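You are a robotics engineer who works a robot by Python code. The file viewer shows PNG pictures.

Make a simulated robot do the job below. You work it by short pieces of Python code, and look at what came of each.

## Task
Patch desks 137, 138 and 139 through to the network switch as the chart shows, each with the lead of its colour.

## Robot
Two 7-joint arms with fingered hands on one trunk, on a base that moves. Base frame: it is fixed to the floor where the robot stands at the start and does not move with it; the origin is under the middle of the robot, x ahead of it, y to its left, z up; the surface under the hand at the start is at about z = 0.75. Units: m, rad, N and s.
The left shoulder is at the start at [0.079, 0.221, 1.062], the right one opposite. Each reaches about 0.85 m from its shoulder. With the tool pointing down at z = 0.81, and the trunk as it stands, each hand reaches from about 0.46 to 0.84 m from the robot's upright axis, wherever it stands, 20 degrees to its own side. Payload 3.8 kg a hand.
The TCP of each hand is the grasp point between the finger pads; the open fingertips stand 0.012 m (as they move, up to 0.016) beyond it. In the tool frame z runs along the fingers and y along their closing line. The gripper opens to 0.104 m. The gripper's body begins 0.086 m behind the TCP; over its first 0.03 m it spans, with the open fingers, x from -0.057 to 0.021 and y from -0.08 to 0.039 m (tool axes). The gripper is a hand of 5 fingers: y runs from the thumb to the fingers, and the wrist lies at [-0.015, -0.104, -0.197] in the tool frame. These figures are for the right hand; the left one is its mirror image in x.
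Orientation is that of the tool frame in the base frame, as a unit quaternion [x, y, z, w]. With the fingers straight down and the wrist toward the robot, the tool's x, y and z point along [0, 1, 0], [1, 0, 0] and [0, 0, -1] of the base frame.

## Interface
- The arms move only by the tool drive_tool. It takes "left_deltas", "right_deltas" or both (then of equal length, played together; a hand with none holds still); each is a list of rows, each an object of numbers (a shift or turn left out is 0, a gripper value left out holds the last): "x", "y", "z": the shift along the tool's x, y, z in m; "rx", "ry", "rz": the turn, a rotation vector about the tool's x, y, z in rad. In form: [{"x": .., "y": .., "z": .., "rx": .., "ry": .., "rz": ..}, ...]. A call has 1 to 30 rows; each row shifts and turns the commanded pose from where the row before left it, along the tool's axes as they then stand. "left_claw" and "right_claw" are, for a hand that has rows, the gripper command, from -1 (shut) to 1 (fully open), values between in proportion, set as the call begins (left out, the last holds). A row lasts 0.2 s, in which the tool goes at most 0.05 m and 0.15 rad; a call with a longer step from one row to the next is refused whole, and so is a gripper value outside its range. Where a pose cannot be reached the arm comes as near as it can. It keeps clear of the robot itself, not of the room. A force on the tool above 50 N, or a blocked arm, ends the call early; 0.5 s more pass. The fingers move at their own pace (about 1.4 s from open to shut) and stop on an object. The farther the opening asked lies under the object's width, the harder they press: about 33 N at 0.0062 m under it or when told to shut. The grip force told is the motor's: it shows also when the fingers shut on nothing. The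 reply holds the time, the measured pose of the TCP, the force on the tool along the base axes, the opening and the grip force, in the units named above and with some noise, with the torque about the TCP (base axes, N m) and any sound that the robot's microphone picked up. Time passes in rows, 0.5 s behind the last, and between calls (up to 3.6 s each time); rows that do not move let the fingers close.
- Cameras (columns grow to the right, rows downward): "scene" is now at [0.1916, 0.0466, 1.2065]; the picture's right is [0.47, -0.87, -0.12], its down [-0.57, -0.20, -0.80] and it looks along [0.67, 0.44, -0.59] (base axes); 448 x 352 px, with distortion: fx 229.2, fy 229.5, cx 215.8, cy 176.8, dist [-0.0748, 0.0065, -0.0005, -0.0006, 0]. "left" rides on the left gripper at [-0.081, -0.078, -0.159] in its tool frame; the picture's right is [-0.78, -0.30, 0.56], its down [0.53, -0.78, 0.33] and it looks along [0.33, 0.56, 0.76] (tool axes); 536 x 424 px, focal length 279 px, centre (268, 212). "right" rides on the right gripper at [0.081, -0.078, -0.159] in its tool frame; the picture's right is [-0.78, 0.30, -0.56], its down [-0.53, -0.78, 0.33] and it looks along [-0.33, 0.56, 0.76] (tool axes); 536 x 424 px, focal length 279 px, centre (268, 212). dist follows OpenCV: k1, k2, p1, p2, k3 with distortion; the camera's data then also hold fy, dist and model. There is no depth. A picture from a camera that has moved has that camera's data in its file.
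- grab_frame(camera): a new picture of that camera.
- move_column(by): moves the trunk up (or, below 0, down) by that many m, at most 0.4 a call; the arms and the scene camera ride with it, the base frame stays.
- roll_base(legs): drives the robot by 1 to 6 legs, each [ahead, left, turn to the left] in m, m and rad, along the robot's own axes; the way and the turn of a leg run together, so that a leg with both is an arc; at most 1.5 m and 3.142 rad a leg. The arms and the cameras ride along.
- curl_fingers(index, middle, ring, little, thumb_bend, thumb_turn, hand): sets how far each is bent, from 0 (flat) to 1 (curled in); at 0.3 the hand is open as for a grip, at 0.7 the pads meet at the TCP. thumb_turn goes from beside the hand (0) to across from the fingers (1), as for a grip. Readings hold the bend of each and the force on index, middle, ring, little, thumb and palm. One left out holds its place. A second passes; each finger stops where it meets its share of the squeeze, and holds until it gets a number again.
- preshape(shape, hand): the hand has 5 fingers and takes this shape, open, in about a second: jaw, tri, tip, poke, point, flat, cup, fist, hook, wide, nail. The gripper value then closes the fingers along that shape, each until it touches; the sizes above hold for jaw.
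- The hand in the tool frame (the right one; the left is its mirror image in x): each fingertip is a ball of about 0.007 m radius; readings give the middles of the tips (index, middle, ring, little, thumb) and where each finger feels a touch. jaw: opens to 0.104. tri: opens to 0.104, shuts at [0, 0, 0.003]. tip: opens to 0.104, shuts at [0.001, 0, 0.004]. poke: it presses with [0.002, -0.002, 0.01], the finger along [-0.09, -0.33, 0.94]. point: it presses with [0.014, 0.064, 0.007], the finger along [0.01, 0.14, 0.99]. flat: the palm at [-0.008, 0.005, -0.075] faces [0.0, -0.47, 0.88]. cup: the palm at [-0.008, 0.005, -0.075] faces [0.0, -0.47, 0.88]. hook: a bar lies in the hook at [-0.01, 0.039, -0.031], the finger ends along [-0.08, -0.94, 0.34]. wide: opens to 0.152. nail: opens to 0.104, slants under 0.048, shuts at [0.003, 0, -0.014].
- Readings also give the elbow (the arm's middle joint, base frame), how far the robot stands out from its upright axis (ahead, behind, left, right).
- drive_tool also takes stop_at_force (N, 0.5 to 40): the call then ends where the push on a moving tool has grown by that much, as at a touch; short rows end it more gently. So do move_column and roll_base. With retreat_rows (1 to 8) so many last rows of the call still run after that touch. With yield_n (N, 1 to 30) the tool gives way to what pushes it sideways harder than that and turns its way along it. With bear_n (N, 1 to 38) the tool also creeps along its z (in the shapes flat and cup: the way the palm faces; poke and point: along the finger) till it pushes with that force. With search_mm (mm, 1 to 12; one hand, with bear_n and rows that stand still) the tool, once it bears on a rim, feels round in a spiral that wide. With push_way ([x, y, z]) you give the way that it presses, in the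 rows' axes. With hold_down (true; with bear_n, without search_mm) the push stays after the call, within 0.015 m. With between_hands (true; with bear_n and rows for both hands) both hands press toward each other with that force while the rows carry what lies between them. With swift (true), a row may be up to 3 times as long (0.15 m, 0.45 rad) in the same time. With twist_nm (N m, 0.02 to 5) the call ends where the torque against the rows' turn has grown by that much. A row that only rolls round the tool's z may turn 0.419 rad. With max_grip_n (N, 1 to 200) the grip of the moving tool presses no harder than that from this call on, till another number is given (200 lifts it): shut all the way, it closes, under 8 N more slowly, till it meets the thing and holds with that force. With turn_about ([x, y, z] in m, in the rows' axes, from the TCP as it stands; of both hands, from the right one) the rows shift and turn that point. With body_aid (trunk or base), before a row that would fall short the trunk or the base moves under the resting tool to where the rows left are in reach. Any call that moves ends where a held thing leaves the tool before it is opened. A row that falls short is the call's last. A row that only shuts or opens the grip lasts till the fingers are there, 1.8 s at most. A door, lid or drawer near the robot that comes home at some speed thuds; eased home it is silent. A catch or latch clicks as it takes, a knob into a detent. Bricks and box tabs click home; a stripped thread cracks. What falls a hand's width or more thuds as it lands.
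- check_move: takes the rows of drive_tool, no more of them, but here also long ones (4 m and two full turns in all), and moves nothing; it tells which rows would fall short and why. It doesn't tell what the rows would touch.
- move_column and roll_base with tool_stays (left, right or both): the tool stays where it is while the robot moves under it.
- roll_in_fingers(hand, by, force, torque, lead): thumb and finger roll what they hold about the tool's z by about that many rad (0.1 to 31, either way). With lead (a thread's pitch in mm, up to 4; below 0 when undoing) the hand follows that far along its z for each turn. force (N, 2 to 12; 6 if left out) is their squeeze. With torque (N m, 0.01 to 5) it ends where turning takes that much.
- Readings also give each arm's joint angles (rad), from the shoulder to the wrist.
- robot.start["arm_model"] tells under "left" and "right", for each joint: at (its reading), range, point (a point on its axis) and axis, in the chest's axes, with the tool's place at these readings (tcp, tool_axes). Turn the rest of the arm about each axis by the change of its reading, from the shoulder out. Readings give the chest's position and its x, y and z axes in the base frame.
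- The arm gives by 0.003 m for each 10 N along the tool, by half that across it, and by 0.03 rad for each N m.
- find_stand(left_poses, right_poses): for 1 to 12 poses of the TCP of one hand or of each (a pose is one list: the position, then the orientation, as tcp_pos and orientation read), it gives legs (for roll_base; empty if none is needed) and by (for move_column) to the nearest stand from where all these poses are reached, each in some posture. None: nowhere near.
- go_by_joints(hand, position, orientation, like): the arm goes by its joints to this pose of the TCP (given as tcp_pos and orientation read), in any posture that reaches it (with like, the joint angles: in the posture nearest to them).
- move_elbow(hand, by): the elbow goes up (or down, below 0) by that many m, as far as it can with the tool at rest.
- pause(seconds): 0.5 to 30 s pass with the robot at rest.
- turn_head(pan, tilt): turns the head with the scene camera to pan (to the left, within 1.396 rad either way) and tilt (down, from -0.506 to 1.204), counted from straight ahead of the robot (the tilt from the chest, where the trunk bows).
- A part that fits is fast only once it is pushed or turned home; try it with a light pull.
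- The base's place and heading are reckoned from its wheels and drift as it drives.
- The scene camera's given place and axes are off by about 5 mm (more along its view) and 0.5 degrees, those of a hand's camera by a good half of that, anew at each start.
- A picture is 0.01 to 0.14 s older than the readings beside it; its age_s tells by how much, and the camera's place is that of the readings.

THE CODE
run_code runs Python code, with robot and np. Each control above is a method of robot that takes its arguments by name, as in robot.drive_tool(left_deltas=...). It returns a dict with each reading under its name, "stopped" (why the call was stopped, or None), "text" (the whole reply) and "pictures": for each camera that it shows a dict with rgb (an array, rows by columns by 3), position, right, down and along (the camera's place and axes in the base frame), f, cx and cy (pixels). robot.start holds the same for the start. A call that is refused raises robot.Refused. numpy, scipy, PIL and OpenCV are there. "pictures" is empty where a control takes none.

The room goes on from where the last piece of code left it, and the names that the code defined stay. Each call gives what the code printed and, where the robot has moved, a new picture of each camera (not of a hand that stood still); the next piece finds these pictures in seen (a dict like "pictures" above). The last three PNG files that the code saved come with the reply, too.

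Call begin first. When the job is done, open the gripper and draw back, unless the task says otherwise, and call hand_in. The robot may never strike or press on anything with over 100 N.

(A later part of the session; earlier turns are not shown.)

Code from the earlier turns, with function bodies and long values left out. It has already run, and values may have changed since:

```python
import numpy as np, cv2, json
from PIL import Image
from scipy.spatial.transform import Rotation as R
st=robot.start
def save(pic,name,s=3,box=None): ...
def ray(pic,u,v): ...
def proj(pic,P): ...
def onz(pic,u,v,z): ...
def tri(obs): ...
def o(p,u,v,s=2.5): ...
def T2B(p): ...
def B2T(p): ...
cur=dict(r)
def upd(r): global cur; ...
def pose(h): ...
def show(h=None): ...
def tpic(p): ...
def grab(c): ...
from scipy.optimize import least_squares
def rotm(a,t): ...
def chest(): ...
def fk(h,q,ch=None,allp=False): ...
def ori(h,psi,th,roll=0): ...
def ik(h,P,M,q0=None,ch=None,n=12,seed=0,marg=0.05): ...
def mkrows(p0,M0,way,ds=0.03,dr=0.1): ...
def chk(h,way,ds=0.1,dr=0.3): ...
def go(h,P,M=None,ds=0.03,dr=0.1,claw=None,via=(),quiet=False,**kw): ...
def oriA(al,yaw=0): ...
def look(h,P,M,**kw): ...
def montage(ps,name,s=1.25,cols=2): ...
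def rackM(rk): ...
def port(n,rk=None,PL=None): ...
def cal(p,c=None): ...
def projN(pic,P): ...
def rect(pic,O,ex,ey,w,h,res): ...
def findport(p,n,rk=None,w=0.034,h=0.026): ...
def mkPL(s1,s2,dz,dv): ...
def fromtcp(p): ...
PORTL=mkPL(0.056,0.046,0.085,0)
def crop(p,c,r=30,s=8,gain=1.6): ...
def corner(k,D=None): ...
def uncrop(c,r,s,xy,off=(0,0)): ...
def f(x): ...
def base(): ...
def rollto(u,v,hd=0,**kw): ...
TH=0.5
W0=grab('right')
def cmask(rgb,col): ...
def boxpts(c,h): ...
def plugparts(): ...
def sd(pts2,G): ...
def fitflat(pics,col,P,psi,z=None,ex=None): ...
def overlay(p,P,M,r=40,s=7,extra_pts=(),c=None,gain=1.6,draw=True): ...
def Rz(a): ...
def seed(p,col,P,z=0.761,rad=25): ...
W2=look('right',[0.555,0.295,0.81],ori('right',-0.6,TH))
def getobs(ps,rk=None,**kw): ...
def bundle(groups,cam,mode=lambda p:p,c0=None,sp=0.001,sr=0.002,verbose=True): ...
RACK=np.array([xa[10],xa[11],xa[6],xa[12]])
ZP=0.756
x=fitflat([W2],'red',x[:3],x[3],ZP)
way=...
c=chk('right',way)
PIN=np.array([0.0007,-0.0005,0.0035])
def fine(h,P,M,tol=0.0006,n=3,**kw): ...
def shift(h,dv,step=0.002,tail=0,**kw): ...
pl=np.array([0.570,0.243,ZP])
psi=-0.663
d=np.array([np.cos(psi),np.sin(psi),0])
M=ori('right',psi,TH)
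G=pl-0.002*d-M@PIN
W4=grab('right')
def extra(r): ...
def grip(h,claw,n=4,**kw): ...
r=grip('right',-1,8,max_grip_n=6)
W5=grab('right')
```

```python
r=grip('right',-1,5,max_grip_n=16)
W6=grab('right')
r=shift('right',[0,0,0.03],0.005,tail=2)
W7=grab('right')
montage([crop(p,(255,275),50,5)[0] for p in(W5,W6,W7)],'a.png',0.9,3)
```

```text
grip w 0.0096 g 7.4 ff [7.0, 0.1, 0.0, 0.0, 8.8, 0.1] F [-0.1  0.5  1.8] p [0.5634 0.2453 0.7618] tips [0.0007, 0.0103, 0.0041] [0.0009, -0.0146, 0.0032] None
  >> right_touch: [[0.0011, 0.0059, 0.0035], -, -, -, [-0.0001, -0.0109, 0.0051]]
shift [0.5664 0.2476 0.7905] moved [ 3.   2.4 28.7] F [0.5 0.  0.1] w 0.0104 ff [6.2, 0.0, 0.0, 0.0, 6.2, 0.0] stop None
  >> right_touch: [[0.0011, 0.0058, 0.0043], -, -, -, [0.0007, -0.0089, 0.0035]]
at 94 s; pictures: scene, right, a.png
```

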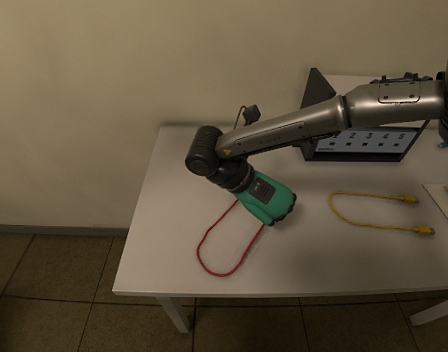

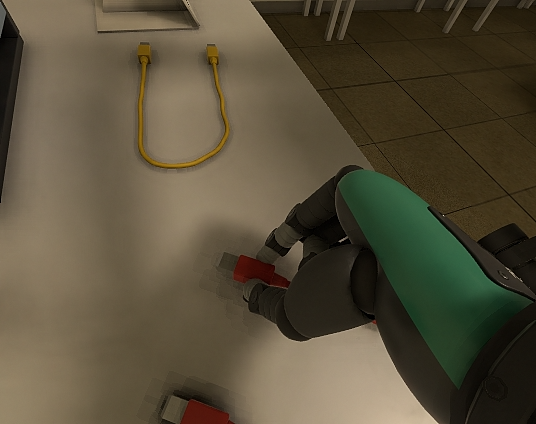

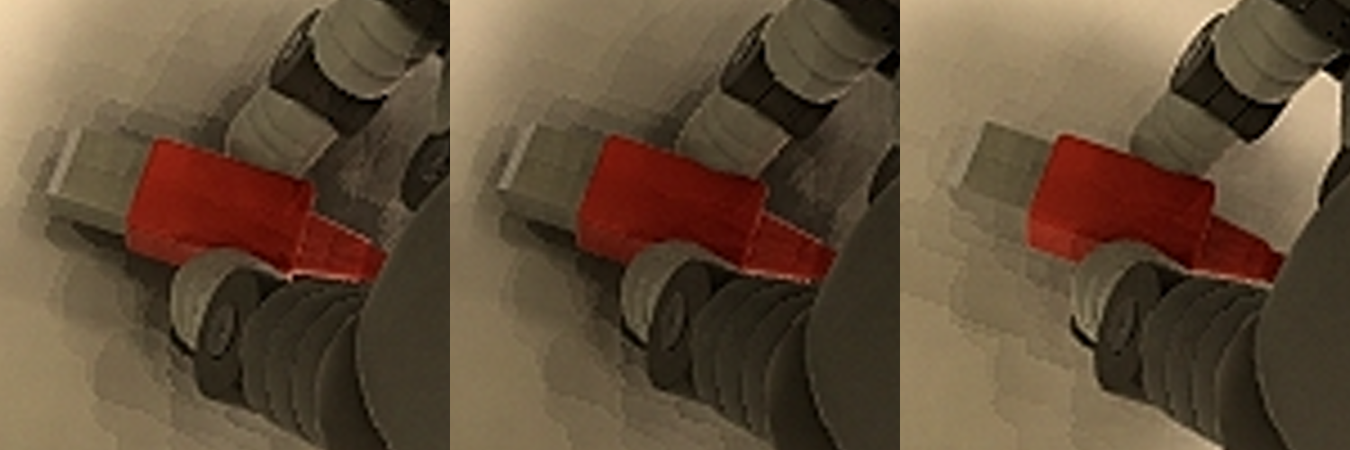

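```python
r=grip('right',-1,4,max_grip_n=30)
M0=ori('right',RACK[3],TH)
P1p=port('1')
pre=P1p+np.array([-0.055,0,0.003])
go('right',pre,M0,via=[([0.60,0.20,0.82],ori('right',-0.5,TH)),([0.66,0.11,0.822],ori('right',-0.15,TH))],ds=0.015,dr=0.06)
upd(robot.pause(seconds=0.5));show('right')
W8=grab('right')
Image.fromarray(crop(W8,(245,265),50,10)[0]).save('a.png')
```

```text
grip w 0.0088 g 13.2 ff [13.0, 0.0, 0.0, 0.1, 13.0, 0.0] F [-0.  -0.1 -0.7] p [0.5666 0.2477 0.7904] tips [0.0041, 0.011, 0.0049] [-0.0013, -0.0135, 0.0036] None
  >> right_touch: [[0.0019, 0.0066, 0.0038], -, -, -, [-0.0003, -0.0091, 0.0033]]
go right p [0.6879 0.07   0.8236] err [-0.003  -0.0038  0.002 ] rot err [ 0.001  0.006 -0.005] F [ 0.1  0.4 -0.5] w 0.0084 el [ 0.36 -0.04  1.12] stop None
  >> right_touch: [[0.003, 0.0055, 0.004], -, -, -, [0.007, -0.0094, 0.003]]
right p [0.6877 0.0701 0.8232] x [0.881 0.    0.474] z [ 0.474  0.001 -0.881] F [0.  0.1 0.8] w 0.0082 g 13.5 ff [11.9, 0.0, 0.1, 0.0, 11.9, 0.0]
   q [2.169, 0.827, -2.197, 1.789, -2.159, 1.491, -0.346] elbow [ 0.36  -0.038  1.115]
   stopped: None t 99.0
at 99 s; pictures: scene, right, a.png
```

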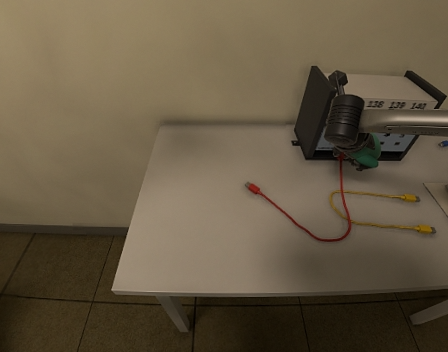

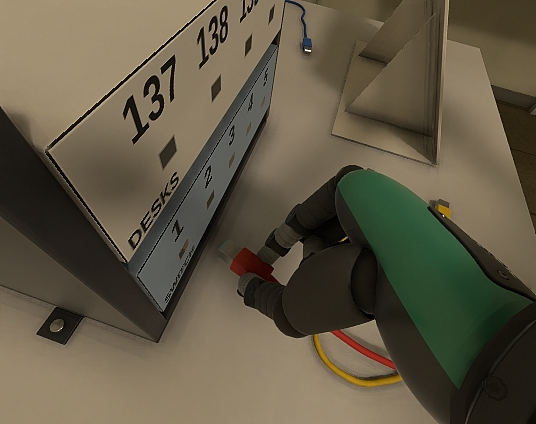

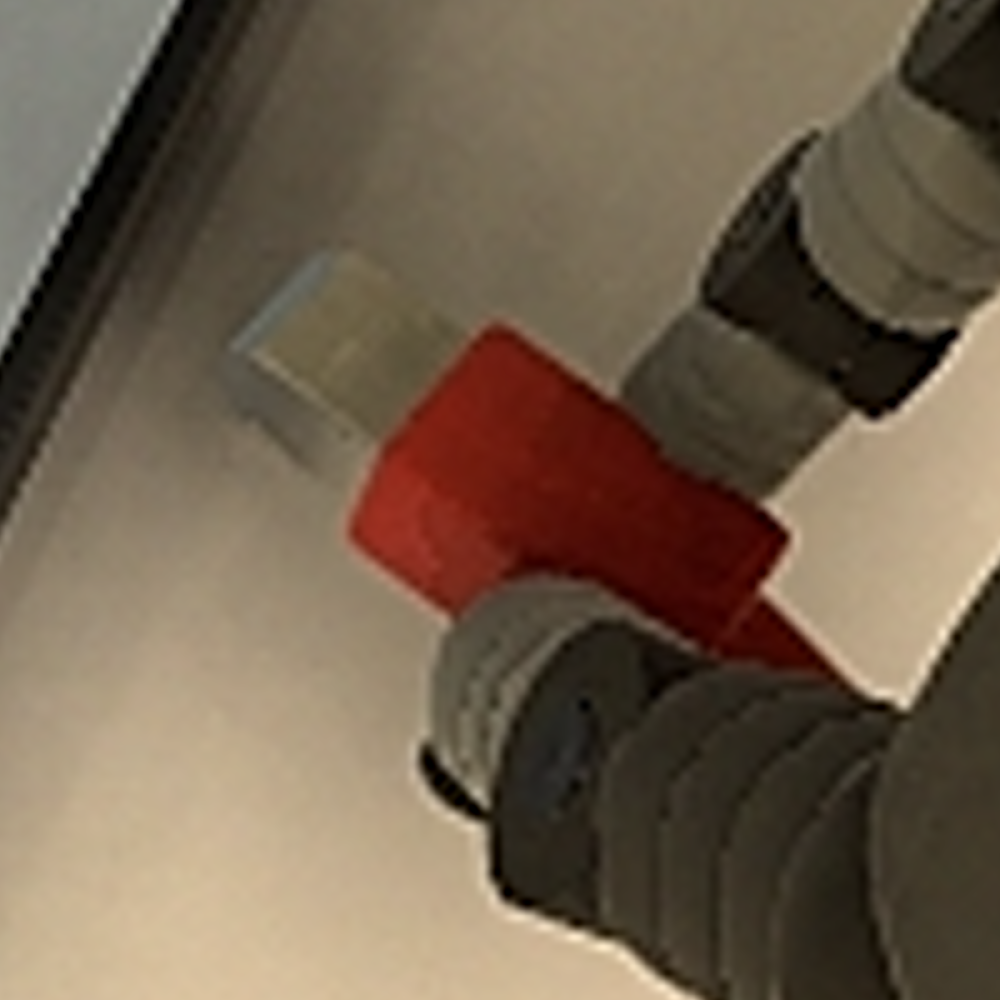

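```python
print(cur['right_fingertips'],cur['right_bend'])
for i in range(2):
    r=upd(robot.pause(seconds=1.5));print(r['right_fingertips'][0],r['right_fingertips'][4],r['right_finger forces'],r['right_moment']);extra(r)
W9=grab('right')
montage([crop(p,(255,275),50,5)[0] for p in(W7,W8,W9)],'a.png',0.9,3)
```

```text
[[0.0013, 0.0111, 0.0041], [-0.0081, -0.0017, -0.0588], [-0.0253, -0.0042, -0.0657], [-0.0373, -0.0055, -0.0708], [0.0062, -0.013, 0.0037]] [0.66, 1.0, 1.0, 1.0, 0.65, 0.99]
[0.0016, 0.01, 0.004] [0.0067, -0.0142, 0.0025] [12.8, 0.0, 0.0, 0.1, 12.7, 0.1] [0.02, 0.01, 0.0]
  >> right_touch: [[0.002, 0.0068, 0.0036], -, -, -, [0.0047, -0.0094, 0.003]]
[0.0016, 0.01, 0.004] [0.0017, -0.0141, 0.0027] [12.7, 0.0, 0.1, 0.0, 12.7, 0.0] [-0.01, -0.02, -0.01]
  >> right_touch: [[0.0007, 0.0058, 0.004], -, -, -, [0.0024, -0.0088, 0.0027]]
at 102 s; pictures: scene, a.png
```

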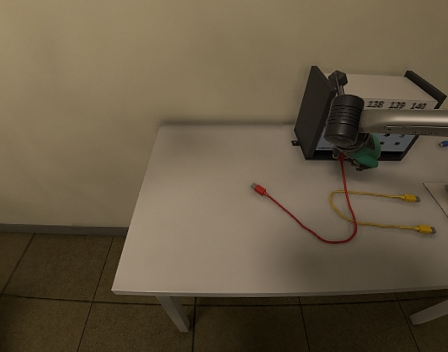

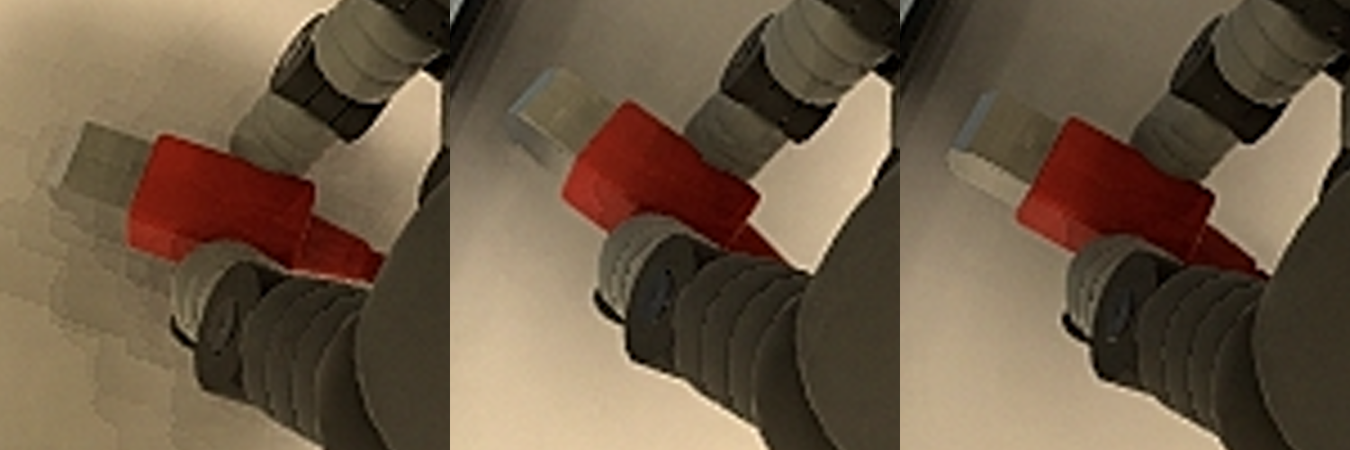

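```python
r=grip('right',-1,4,max_grip_n=15)
Ws=[]
for i in range(6):
    r=upd(robot.pause(seconds=0.7));print(r['right_fingertips'][0],r['right_fingertips'][4],r['right_finger forces'],r.get('right_touch'))
    Ws.append(grab('right'))
montage([crop(p,(255,275),50,5)[0] for p in Ws],'a.png',0.8,3)
```

```text
grip w 0.0097 g 6.4 ff [7.1, 0.0, 0.0, 0.0, 7.0, 0.0] F [-0.2  0.4 -0.5] p [0.6886 0.07   0.8217] tips [0.0016, 0.01, 0.004] [0.0, -0.0149, 0.0031] None
  >> right_touch: [[0.0003, 0.0058, 0.0045], -, -, -, [0.0006, -0.0091, 0.0028]]
[0.0009, 0.0107, 0.0035] [0.0012, -0.0153, 0.0023] [6.5, 0.0, 0.1, 0.0, 6.5, 0.1] [[0.0012, 0.0056, 0.0043], None, None, None, [0.0007, -0.0084, 0.0028]]
[0.0009, 0.0107, 0.0035] [0.0012, -0.0153, 0.0023] [6.6, 0.0, 0.0, 0.0, 6.5, 0.0] [[0.0005, 0.0057, 0.0042], None, None, None, [0.0004, -0.0092, 0.003]]
[0.0009, 0.0107, 0.0035] [0.0012, -0.0153, 0.0023] [6.5, 0.0, 0.1, 0.0, 6.5, 0.0] [[0.0008, 0.0054, 0.0033], None, None, None, [0.0009, -0.0088, 0.0037]]
[0.0009, 0.0107, 0.0035] [0.0012, -0.0153, 0.0023] [6.5, 0.1, 0.1, 0.1, 6.5, 0.0] [[0.0013, 0.0062, 0.0041], None, None, None, [0.0007, -0.0085, 0.0034]]
[0.0009, 0.0107, 0.0035] [0.0012, -0.0153, 0.0023] [6.5, 0.0, 0.1, 0.0, 6.5, 0.0] [[0.0009, 0.0057, 0.0041], None, None, None, [0.0014, -0.0089, 0.0024]]
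[0.0009, 0.0107, 0.0035] [0.0012, -0.0153, 0.0023] [6.4, 0.0, 0.0, 0.1, 6.5, 0.0] [[0.0003, 0.0062, 0.0039], None, None, None, [0.0008, -0.0094, 0.0037]]
at 107 s; pictures: scene, a.png
```

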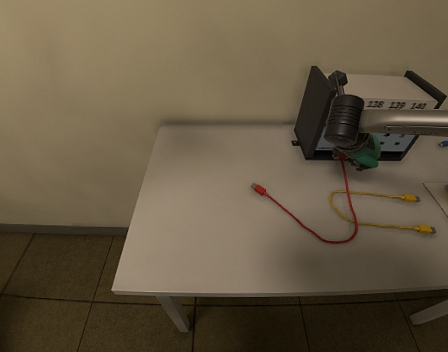

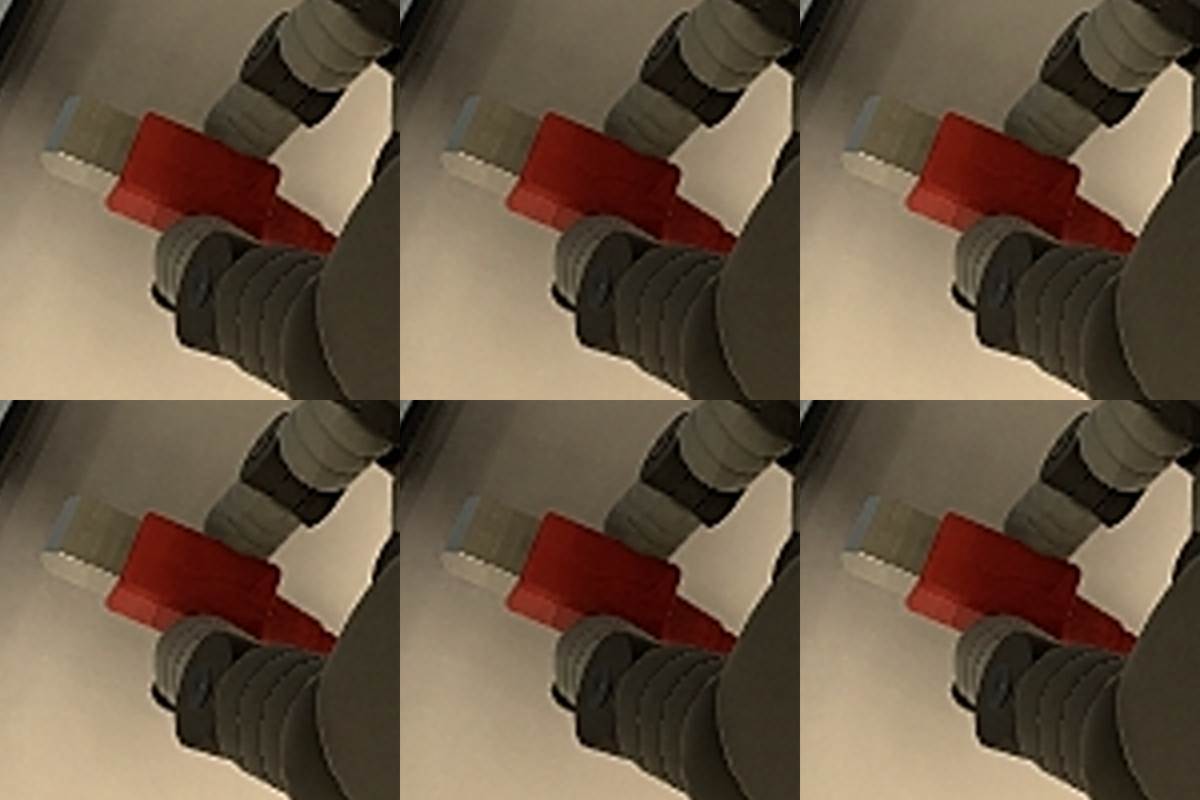

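```python
def avg(ps):
    q=dict(ps[-1]);q['rgb']=np.mean([np.asarray(p['rgb'],float) for p in ps],0)
    for k in('position','right','down','along'):q[k]=np.mean([p[k] for p in ps],0)
    return q
WA=avg(Ws[1:])
def zoom(p,c,r=35,s=14,gain=1.9,name='a.png',gamma=1.0):
    im,Mx=crop(p,c,r,s,gain)
    if gamma!=1: im=(255*(im/255.)**gamma).astype(np.uint8)
    Image.fromarray(im).save(name)
zoom(WA,(248,266))
zoom(W4,(248,272),name='b.png')
print([p['position'] for p in Ws])
```

```text
[array([0.6838, 0.1487, 1.0022]), array([0.6838, 0.1487, 1.0022]), array([0.6838, 0.1487, 1.0022]), array([0.6838, 0.1487, 1.0022]), array([0.6838, 0.1487, 1.0022]), array([0.6838, 0.1487, 1.0022])]
at 107 s; pictures: a.png, b.png
```

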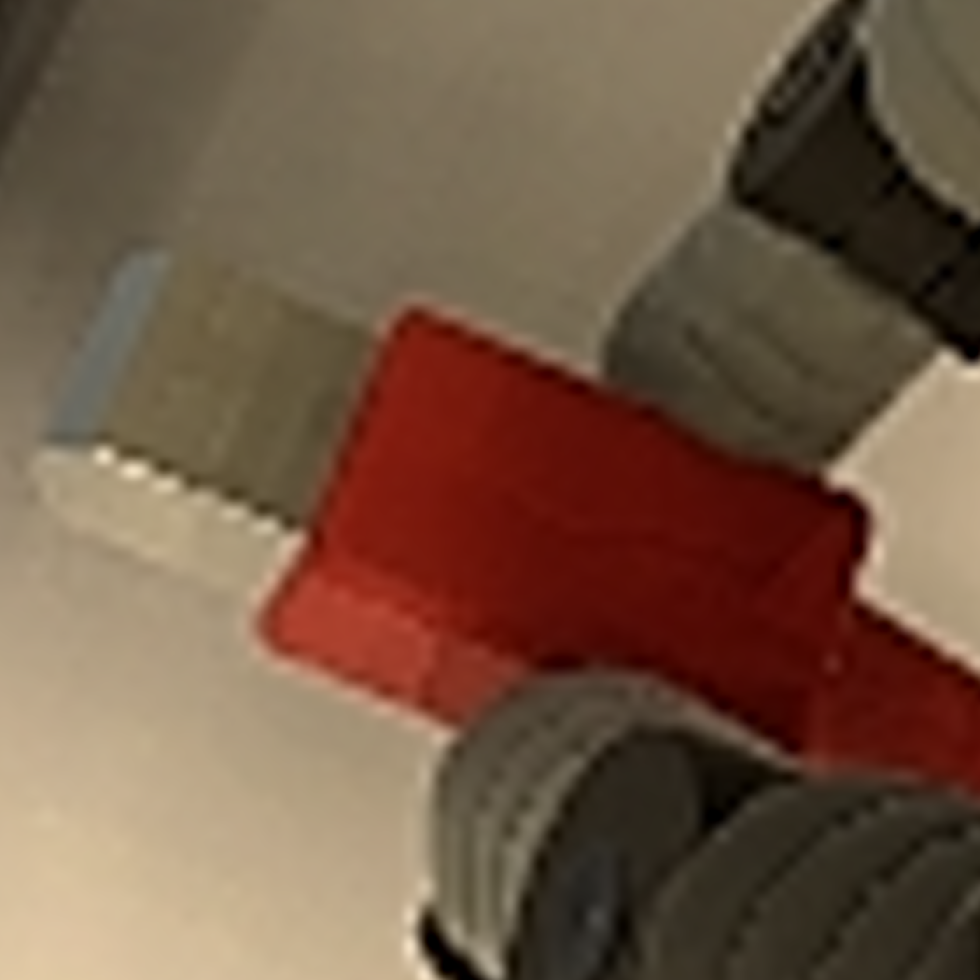

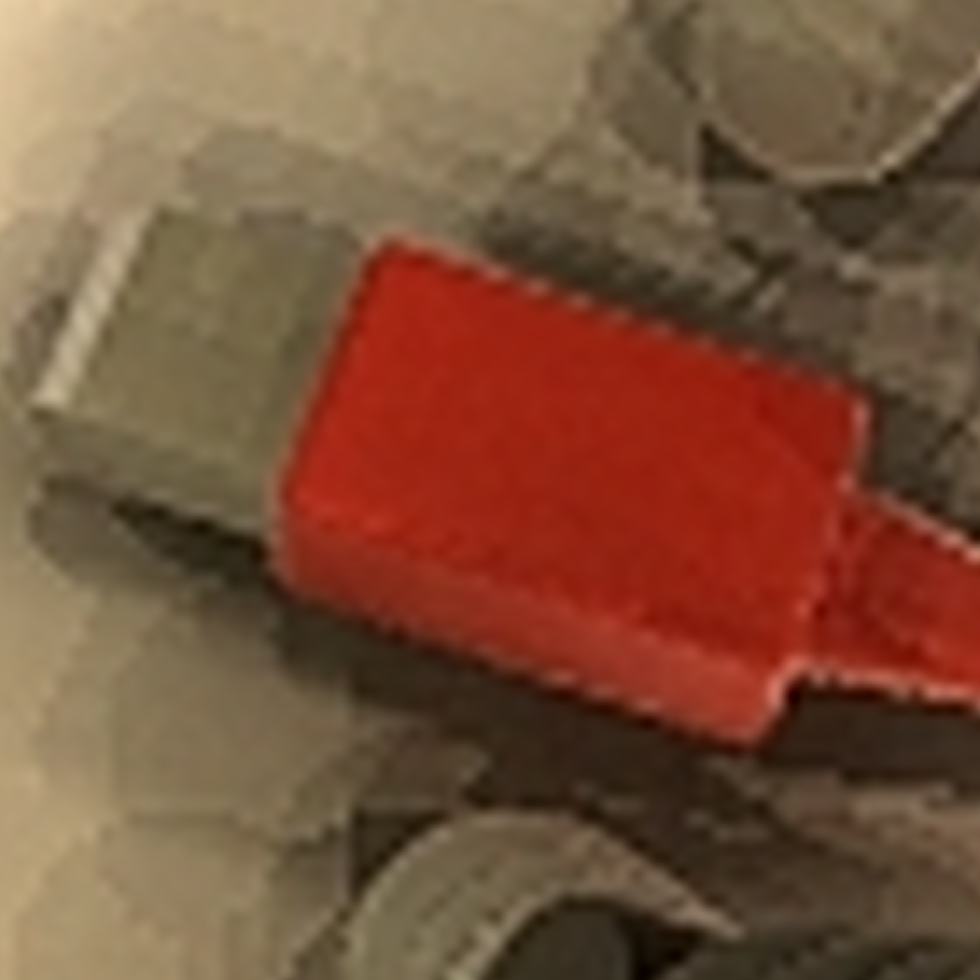

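```python
D2=np.array([0.026,0.015,0.012,0.012,0.012,0.008,0.0018,0.0012])
def cor(k,D=None):
    L,W,H,l,w,h,c,c2=D2 if D is None else D
    sy=1 if k[-1]=='L' else -1
    if k[0] in 'ncr':
        sz=1 if k[1]=='t' else -1
        return np.array({'n':[L/2+l,sy*(w/2-c2*0.5),sz*(h/2-c2)],'c':[L/2+l-c,sy*w/2,sz*h/2],'r':[L/2,sy*w/2,sz*h/2]}[k[0]])
    return np.array([L/2 if k[1]=='F' else -L/2,sy*W/2,H/2 if k[0]=='t' else -H/2])
lb=dict(tFR=(385,232),tBR=(868,400),tFL=(275,510),tBL=(778,680),bFL=(277,583),bBL=(755,752),ntR=(135,213),ntL=(35,402),ctR=(160,207),ctL=(58,405))
la=dict(tFR=(408,300),tBR=(875,502),tFL=(312,548),bFL=(252,638),ntR=(125,258),ntL=(45,440),ctR=(172,250),ctL=(92,445),cbL=(68,530))
def f(x):
    q=cal(W4);M=Rz(x[2]);P=np.array([x[0],x[1],0.7505+x[5]/2])
    return np.r_[np.concatenate([(projN(q,P+M@cor(k,x[3:]))-uncrop((248,272),35,14,v))/0.4 for k,v in lb.items()]),(x[3:]-D2)/0.001]
s=least_squares(f,np.r_[0.569,0.243,-0.66,D2],x_scale=0.001);print(s.x[:3],s.x[3:]*1000,s.fun.round(1))
D2=s.x[3:].copy()
def eul(a): return R.from_euler('ZYX',[a[0],-a[1],a[2]]).as_matrix()  # yaw, pitch up, roll
def fit6(p,lab,c,r=35,sc=14,h='right',ymid=None,x0=None,sy=0.0007,more=()):
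    P,M=p['tcp'];q=cal(p)
    def f(x):
        N=eul(x[3:]);out=[(projN(q,x[:3]+N@cor(k))-uncrop(c,r,sc,v))/0.5 for k,v in lab.items()]
        for p2,lab2,c2,r2,s2 in more: out+=[(projN(cal(p2),x[:3]+N@cor(k))-uncrop(c2,r2,s2,v))/1.0 for k,v in lab2.items()]
        if ymid is not None: out.append([((P+M@ymid-x[:3])@N[:,1])/sy])
        out.append(x[3:]/0.5)
        return np.concatenate(out)
    s=least_squares(f,np.r_[P,0,0,0] if x0 is None else x0,x_scale=[.001]*3+[.05]*3)
    N=eul(s.x[3:]);sg=np.sqrt(np.diag(np.linalg.inv(s.jac.T@s.jac)))
    print('plug',s.x[:3],'yaw,pitch,roll',s.x[3:].round(3),'sig',sg.round(4),'rms',np.sqrt((s.fun**2).mean()).round(2))
    print(' pinch in plug frame',(N.T@(P+M@PIN-s.x[:3])*1000).round(1),'tip',s.x[:3]+N@[D2[0]/2+D2[3],0,0])
    return s.x[:3],N
fit6(WA,la,(248,266))
Pp,Np=fit6(WA,la,(248,266),ymid=np.array([0.0009,-0.0015,0.0035]))
DIM=np.r_[D2[:6],0]
montage([overlay(WA,Pp,Np,r=35,s=14)],'a.png',1,1)
print(port('1'))
```

```text
[ 0.5686  0.2433 -0.6671] [25.4048 15.0521 10.9506 12.8922 11.8092  7.6073  1.2629  0.8968] [ 0.2  0.6  0.2 -0.   0.1 -0.9  0.2 -0.  -0.8  0.6 -0.4  0.3 -1.  -0.5  1.4 -0.2 -0.7 -0.7  0.8  0.9 -0.6  0.1 -1.   0.9 -0.2 -0.4 -0.5 -0.3]
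plug [0.695  0.0723 0.8159] yaw,pitch,roll [0.005 0.169 0.154] sig [0.0003 0.0007 0.0016 0.0135 0.0302 0.0329] rms 1.06
 pinch in plug frame [-3.6 -1.2  4. ] tip [0.7202 0.0724 0.8202]
plug [0.695  0.0722 0.8157] yaw,pitch,roll [0.005 0.169 0.154] sig [0.0002 0.0004 0.001  0.0135 0.0302 0.0327] rms 1.03
 pinch in plug frame [-3.6 -1.1  4.1] tip [0.7203 0.0723 0.82  ]
[0.7459 0.0738 0.8186]
at 107 s; pictures: a.png
```

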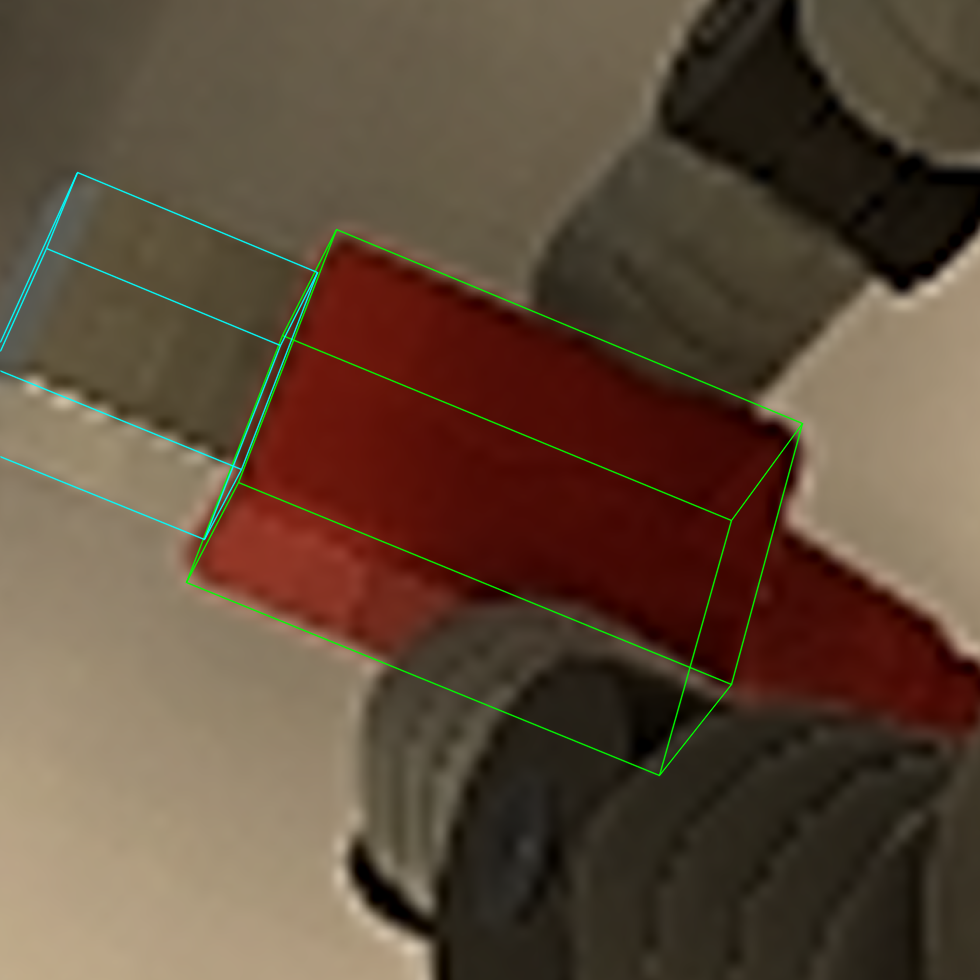

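```python
def hold(p,Pp,Np):
    P,M=p['tcp'];return M.T@(Pp-P),M.T@Np
def tcpfor(H,tip,N):
    t,Rr=H;M=N@Rr.T;return tip-N@np.array([D2[0]/2+D2[3],0,0])-M@t,M
def tipnow(h,H):
    P,M=pose(h);return P+M@H[0]+M@H[1]@np.array([D2[0]/2+D2[3],0,0])
def faceoverlay(p,n,H=None,r=45,s=10,h='right',gain=1.8,rk=None):
    q=cal(p);rk=RACK if rk is None else rk
    if H is not None:
        P,M=p['tcp'];Pp=P+M@H[0];Np=M@H[1];c=projN(q,0.5*(Pp+port(n,rk)));im=overlay(p,Pp,Np,r,s,c=c,gain=gain)
    else: c=projN(q,port(n,rk));im=crop(p,c,r,s,gain)[0]
    Mx=crop(p,c,r,s)[1]
    for k in PORTL:
        a=projN(q,port(k,rk)+np.array([[0,.00665,.00465],[0,-.00665,.00465],[0,-.00665,-.00465],[0,.00665,-.00465]])@rackM(rk).T)@Mx[:,:2].T+Mx[:,2]
        cv2.polylines(im,[a.round().astype(np.int32)],True,(255,0,255),1,cv2.LINE_AA)
    return im
H=hold(WA,Pp,eul([0.005,0.16,0.10]))
Pt,Mt=tcpfor(H,port('1')+[-0.02,0,0],rackM(RACK));print(Pt,Mt[:,2])
go('right',Pt,Mt,ds=0.004,dr=0.03)
Pt,Mt=tcpfor(H,port('1')+[-0.007,0,0],rackM(RACK))
go('right',Pt,Mt,ds=0.003,dr=0.03,stop_at_force=3);fine('right',Pt,Mt)
WB=avg([grab('right') for i in range(2)])
Image.fromarray(faceoverlay(WB,'1',H)).save('a.png');zoom(WB,(240,262),name='b.png')
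print(tipnow('right',H)-port('1'))
```

```text
[0.6949 0.0721 0.8257] [ 0.3281 -0.0933 -0.94  ]
go right p [0.6935 0.0741 0.8264] err [-0.0014  0.002   0.0007] rot err [-0.003 -0.002  0.008] F [ 0.3  0.2 -0.2] w 0.0091 el [ 0.39 -0.01  1.12] stop None
  >> right_touch: [[0.0009, 0.0055, 0.0043], -, -, -, [0.001, -0.009, 0.0022]]
go right p [0.7112 0.0713 0.8266] err [ 0.0033 -0.0008  0.0009] rot err [-0.003 -0.    -0.002] F [-0.1  0.  -1. ] w 0.0091 el [ 0.39 -0.    1.12] stop None
  >> right_touch: [[0.0008, 0.0063, 0.0044], -, -, -, [0.0009, -0.0097, 0.0037]]
  >> right_touch: [[0.0005, 0.0057, 0.0038], -, -, -, [0.0006, -0.0092, 0.0023]]
  >> right_touch: [[0.0011, 0.0053, 0.0041], -, -, -, [0.0016, -0.0095, 0.0037]]
  >> right_touch: [[0.0014, 0.0063, 0.0039], -, -, -, [0.0007, -0.0094, 0.0026]]
fine [0.7083 0.0731 0.8255] err [ 0.4  1.  -0.2] rot [-0.003 -0.    -0.002] F [-0.1 -0.3 -0.2]
[-0.0066  0.0009 -0.0002]
at 112 s; pictures: scene, right, a.png, b.png
```

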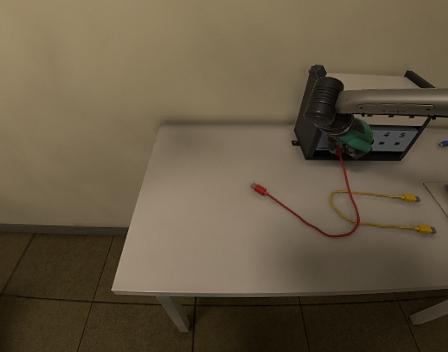

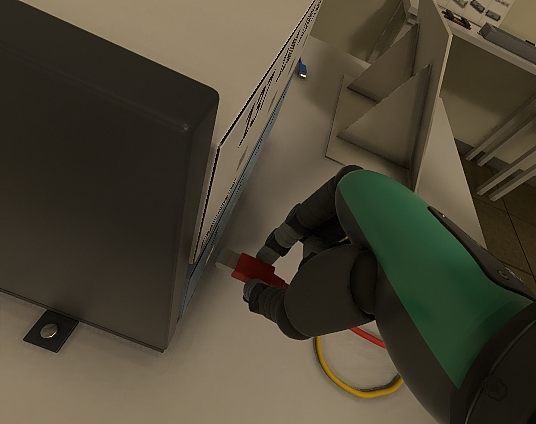

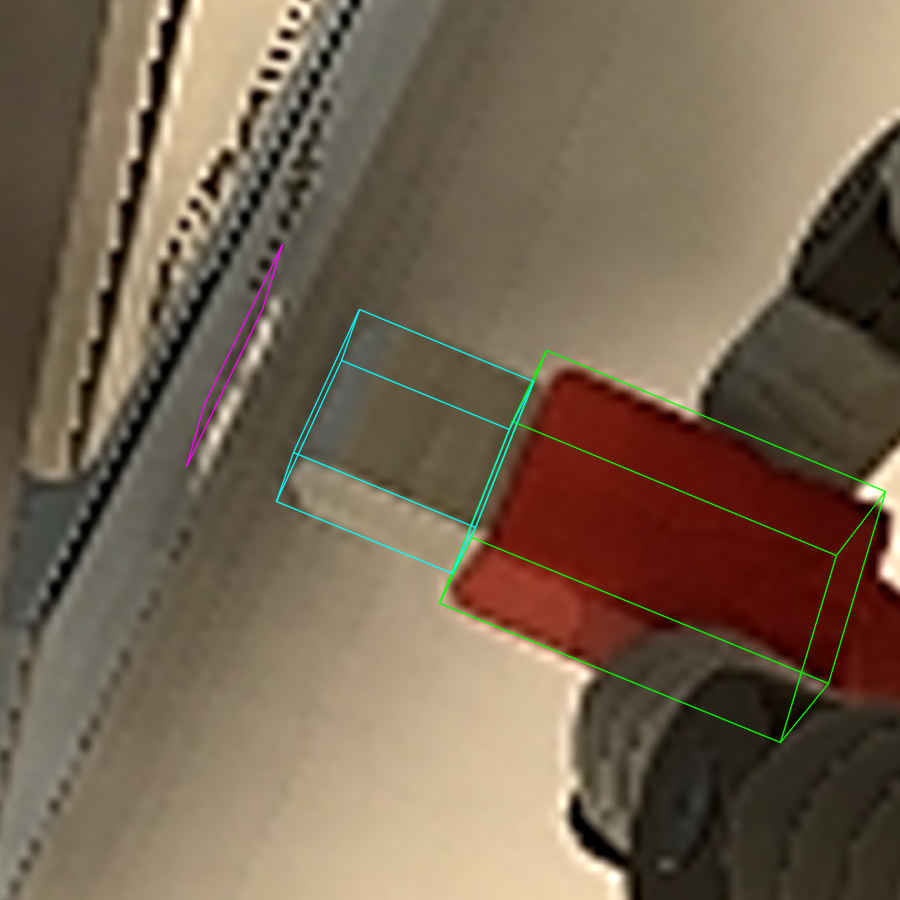

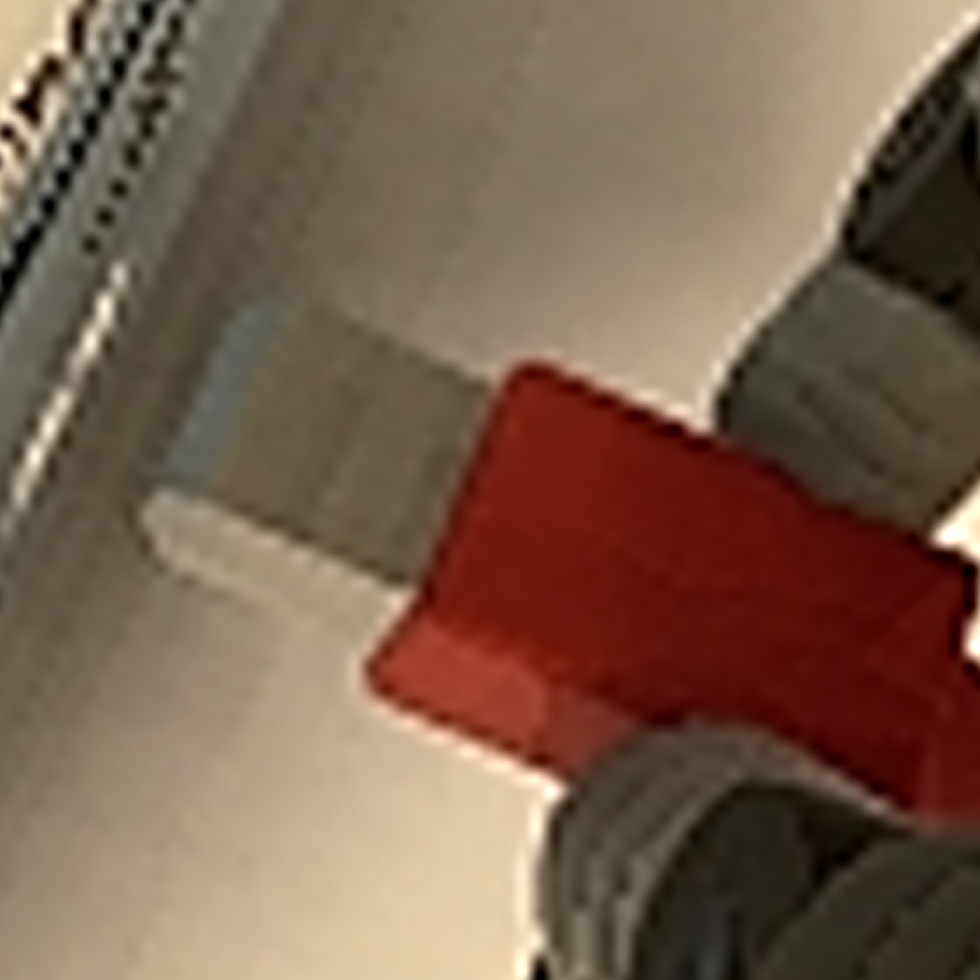

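```python
shift('right',[0,-0.0006,0],0.001)
r=shift('right',[0.014,0,0],0.0007,stop_at_force=3)
print('tip-port',(tipnow('right',H)-port('1'))*1000,r['right_moment'])
WC=grab('right');Image.fromarray(faceoverlay(WC,'1',H)).save('a.png')
```

```text
shift [0.7089 0.0715 0.8243] moved [ 0.6 -1.6 -1.2] F [-0.2  0.2 -0.5] w 0.0091 ff [6.5, 0.0, 0.1, 0.0, 6.5, 0.1] stop None
  >> right_touch: [[0.0007, 0.0064, 0.0044], -, -, -, [0.0006, -0.0095, 0.003]]
shift [0.7169 0.0731 0.8242] moved [ 8.   1.6 -0.1] F [-3.  -1.3 -0.2] w 0.0082 ff [13.6, 0.0, 0.1, 0.0, 12.6, 0.1] stop stopped in row 18 (right hand): the force on the tool changed by as much as was asked; the commanded pose now lies on the row's line, as far along as the tool got
  >> right_touch: [[0.0042, 0.0062, 0.0039], -, -, -, [0.0022, -0.0079, 0.0026]]
tip-port [ 2.0588  0.982  -1.5074] [-0.03, 0.03, -0.05]
at 117 s; pictures: scene, right, a.png
```

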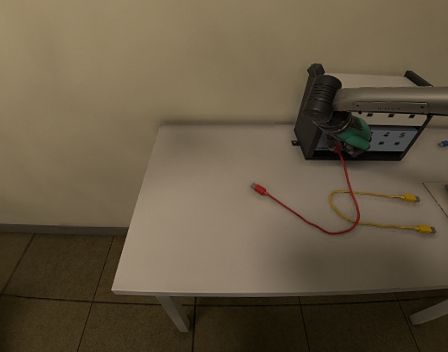

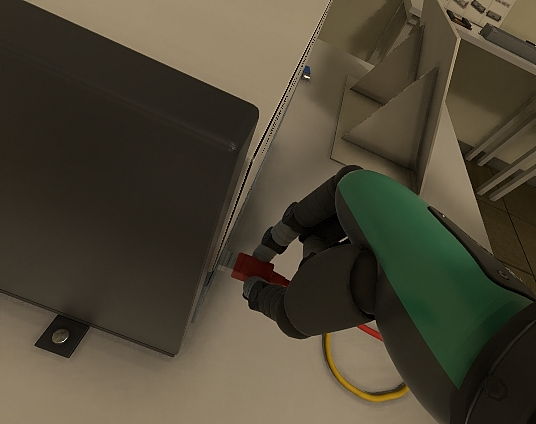

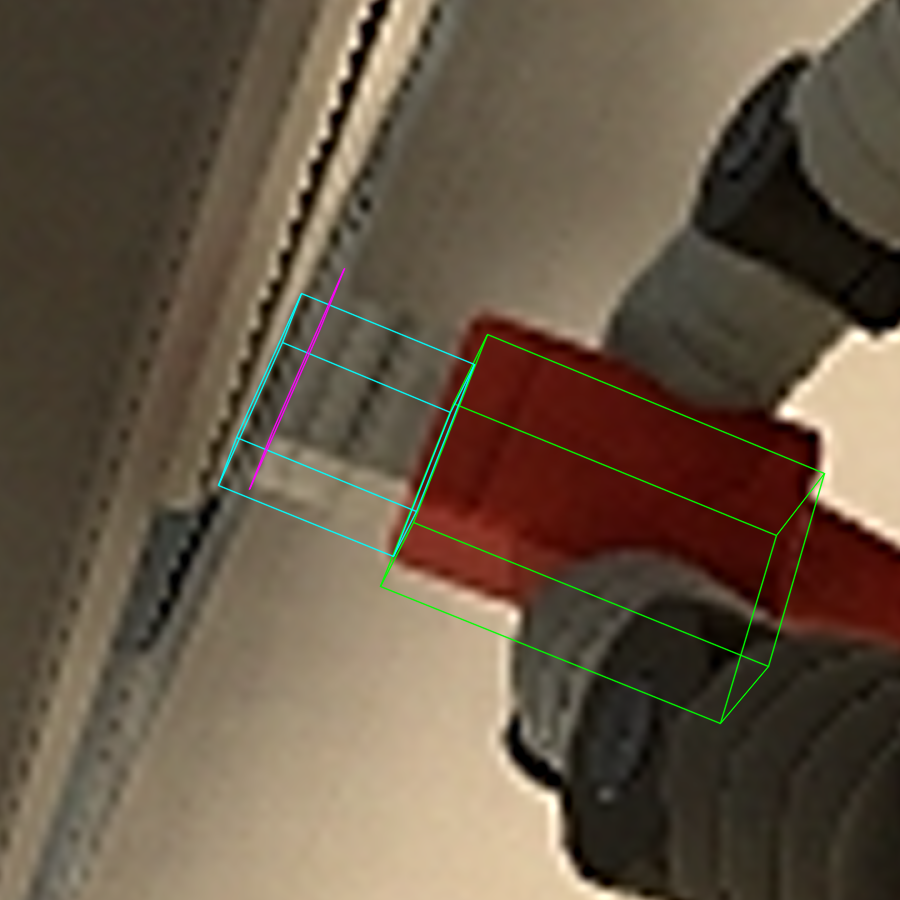

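```python
zoom(WC,(240,264),name='a.png',gain=2.3)
print(cur['right_fingertips'],cur['right_gripper_force'])
def campose(h,P,M):
    p=dict(cam=h,tcp=(np.array(P),M),f=279.3,cx=268.,cy=212.);return fromtcp(p)
def obs_search(h,target,box,avoid,n=3000,seed=0,px=None,dirw=None):
    rs=np.random.RandomState(seed);out=[];sg=1 if h=='right' else -1
    sh=fk(h,cur[h+'_joint angles'],allp=True)[2][1]
    for i in range(n):
        P=np.array([rs.uniform(*b) for b in box[:3]]);al,yw,ro=[rs.uniform(*b) for b in box[3:]]
        M=oriA(al,yw)@rotm([0,1,0],ro);q=campose(h,P,M);uv=projN(q,target)
        if (target-q['position'])@q['along']<0.05:continue
        u=uv[0] if h=='right' else 536-uv[0]
        if not(60<u<250 and 60<uv[1]<330):continue
        w=P+M@np.array([-0.015*sg,-0.104,-0.197])
        if np.linalg.norm(w-sh)>0.57 or min(w[2]-0.06,q['position'][2]-0.03)<0.77:continue
        pts=np.array([P,w,q['position'],(P+w)/2])
        if not avoid(pts):continue
        d=q['position']-target;out.append((np.linalg.norm(d)+dirw(d/np.linalg.norm(d)),P,al,yw,ro,q['position'],uv))
    out.sort(key=lambda a:a[0]);return out
res=obs_search('left',np.array([0.735,0.073,0.82]),[(0.55,0.8),(0.18,0.4),(0.80,0.9),(0,1.3),(-1.6,0.3),(-0.6,0.6)],lambda p:p[:,1].min()>0.2 and p[1,1]>0.33,n=20000,dirw=lambda d:0.3*(1-d[1]))
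for a in res[:6]:print(np.round(a[0],3),a[1],np.round(a[2:5],2),a[5],a[6].round())
```

```text
[[0.0037, 0.0108, 0.0052], [-0.0081, -0.0017, -0.0588], [-0.0253, -0.0042, -0.0657], [-0.0373, -0.0055, -0.0708], [0.0019, -0.0135, 0.0028]] 13.6
0.301 [0.7887 0.215  0.849 ] [ 0.72 -1.07  0.48] [0.5997 0.2576 0.8766] [427. 104.]
0.31 [0.7737 0.217  0.8518] [ 1.12 -0.91  0.23] [0.5858 0.2706 0.8406] [465. 179.]
0.311 [0.7731 0.2069 0.8585] [ 0.87 -1.24  0.58] [0.5876 0.2691 0.8569] [421. 146.]
0.312 [0.7866 0.2453 0.8299] [ 0.73 -1.04  0.37] [0.602  0.2981 0.8676] [420.  81.]
0.313 [0.7977 0.2394 0.8612] [ 0.84 -1.07  0.31] [0.6165 0.308  0.8884] [467. 127.]
0.313 [0.7792 0.2328 0.8176] [ 0.83 -0.71 -0.11] [0.604  0.3005 0.8725] [439. 141.]
at 117 s; pictures: a.png
```

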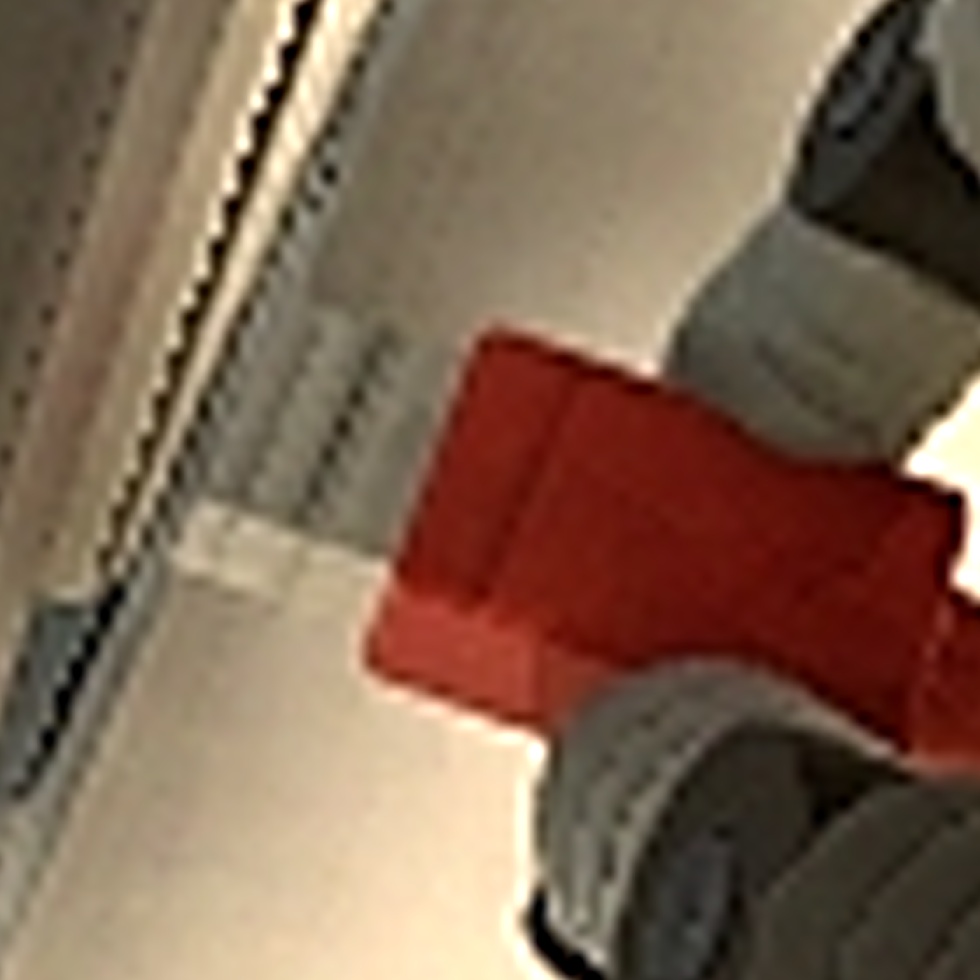

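```python
upd(robot.preshape(shape='fist',hand='left'))
Mo=oriA(0.95,-0.9)@rotm([0,1,0],0.15);Po=np.array([0.775,0.25,0.835])
q=campose('left',Po,Mo);print(q['position'],projN(q,port('1')))
way=[([0.66,0.50,1.05],oriA(0.4,-0.3)),([0.74,0.36,0.90],oriA(0.8,-0.7)),(Po,Mo)]
c=chk('left',way)
if 'every row' in c['text']:
    L1=look('left',*way[-1],via=way[:-1]);show();save(L1,'a.png',2)
```

```text
[0.5914 0.3141 0.8563] [440.017 144.933]
8 every row is in reach
left fingertips at the last pose, as now bent (base frame): [[0.558, 0.549, 0.862], [0.564, 0.563, 0.862], [0.564, 0.58, 0.864], [0.568, 0.591, 0.864], [0.595, 0.519, 0.861]]
go left p [0.7717 0.2492 0.8363] err [-0.0033 -0.0008  0.0013] rot err [ 0.001  0.002 -0.005] F [1.  0.1 0.5] w 0.0959 el [0.38 0.63 0.88] stop None
  >> right_touch: [[0.001, 0.0061, 0.0042], -, -, -, [0.0007, -0.0094, 0.0027]]
left p [0.7718 0.2492 0.8363] x [0.702 0.706 0.086] z [ 0.613 -0.539 -0.577] F [-0.2  0.6 -0.4] w 0.0959 g 0.0 ff [0.0, 0.0, 0.0, 0.0, 0.1, 0.1]
   q [1.114, 0.185, -1.031, 1.19, 0.101, 0.0, 0.606] elbow [0.377 0.63  0.878]
right p [0.7182 0.0729 0.824 ] x [0.945 0.032 0.326] z [ 0.327 -0.092 -0.94 ] F [ 1.4  0.  -0.4] w 0.0109 g 7.6 ff [6.9, 0.1, 0.0, 0.1, 6.7, 0.0]
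   q [2.114, 0.642, -2.166, 1.51, -2.03, 1.557, -0.562] elbow [0.395 0.007 1.114]
   stopped: None t 124.3
at 124 s; pictures: scene, left, a.png
```

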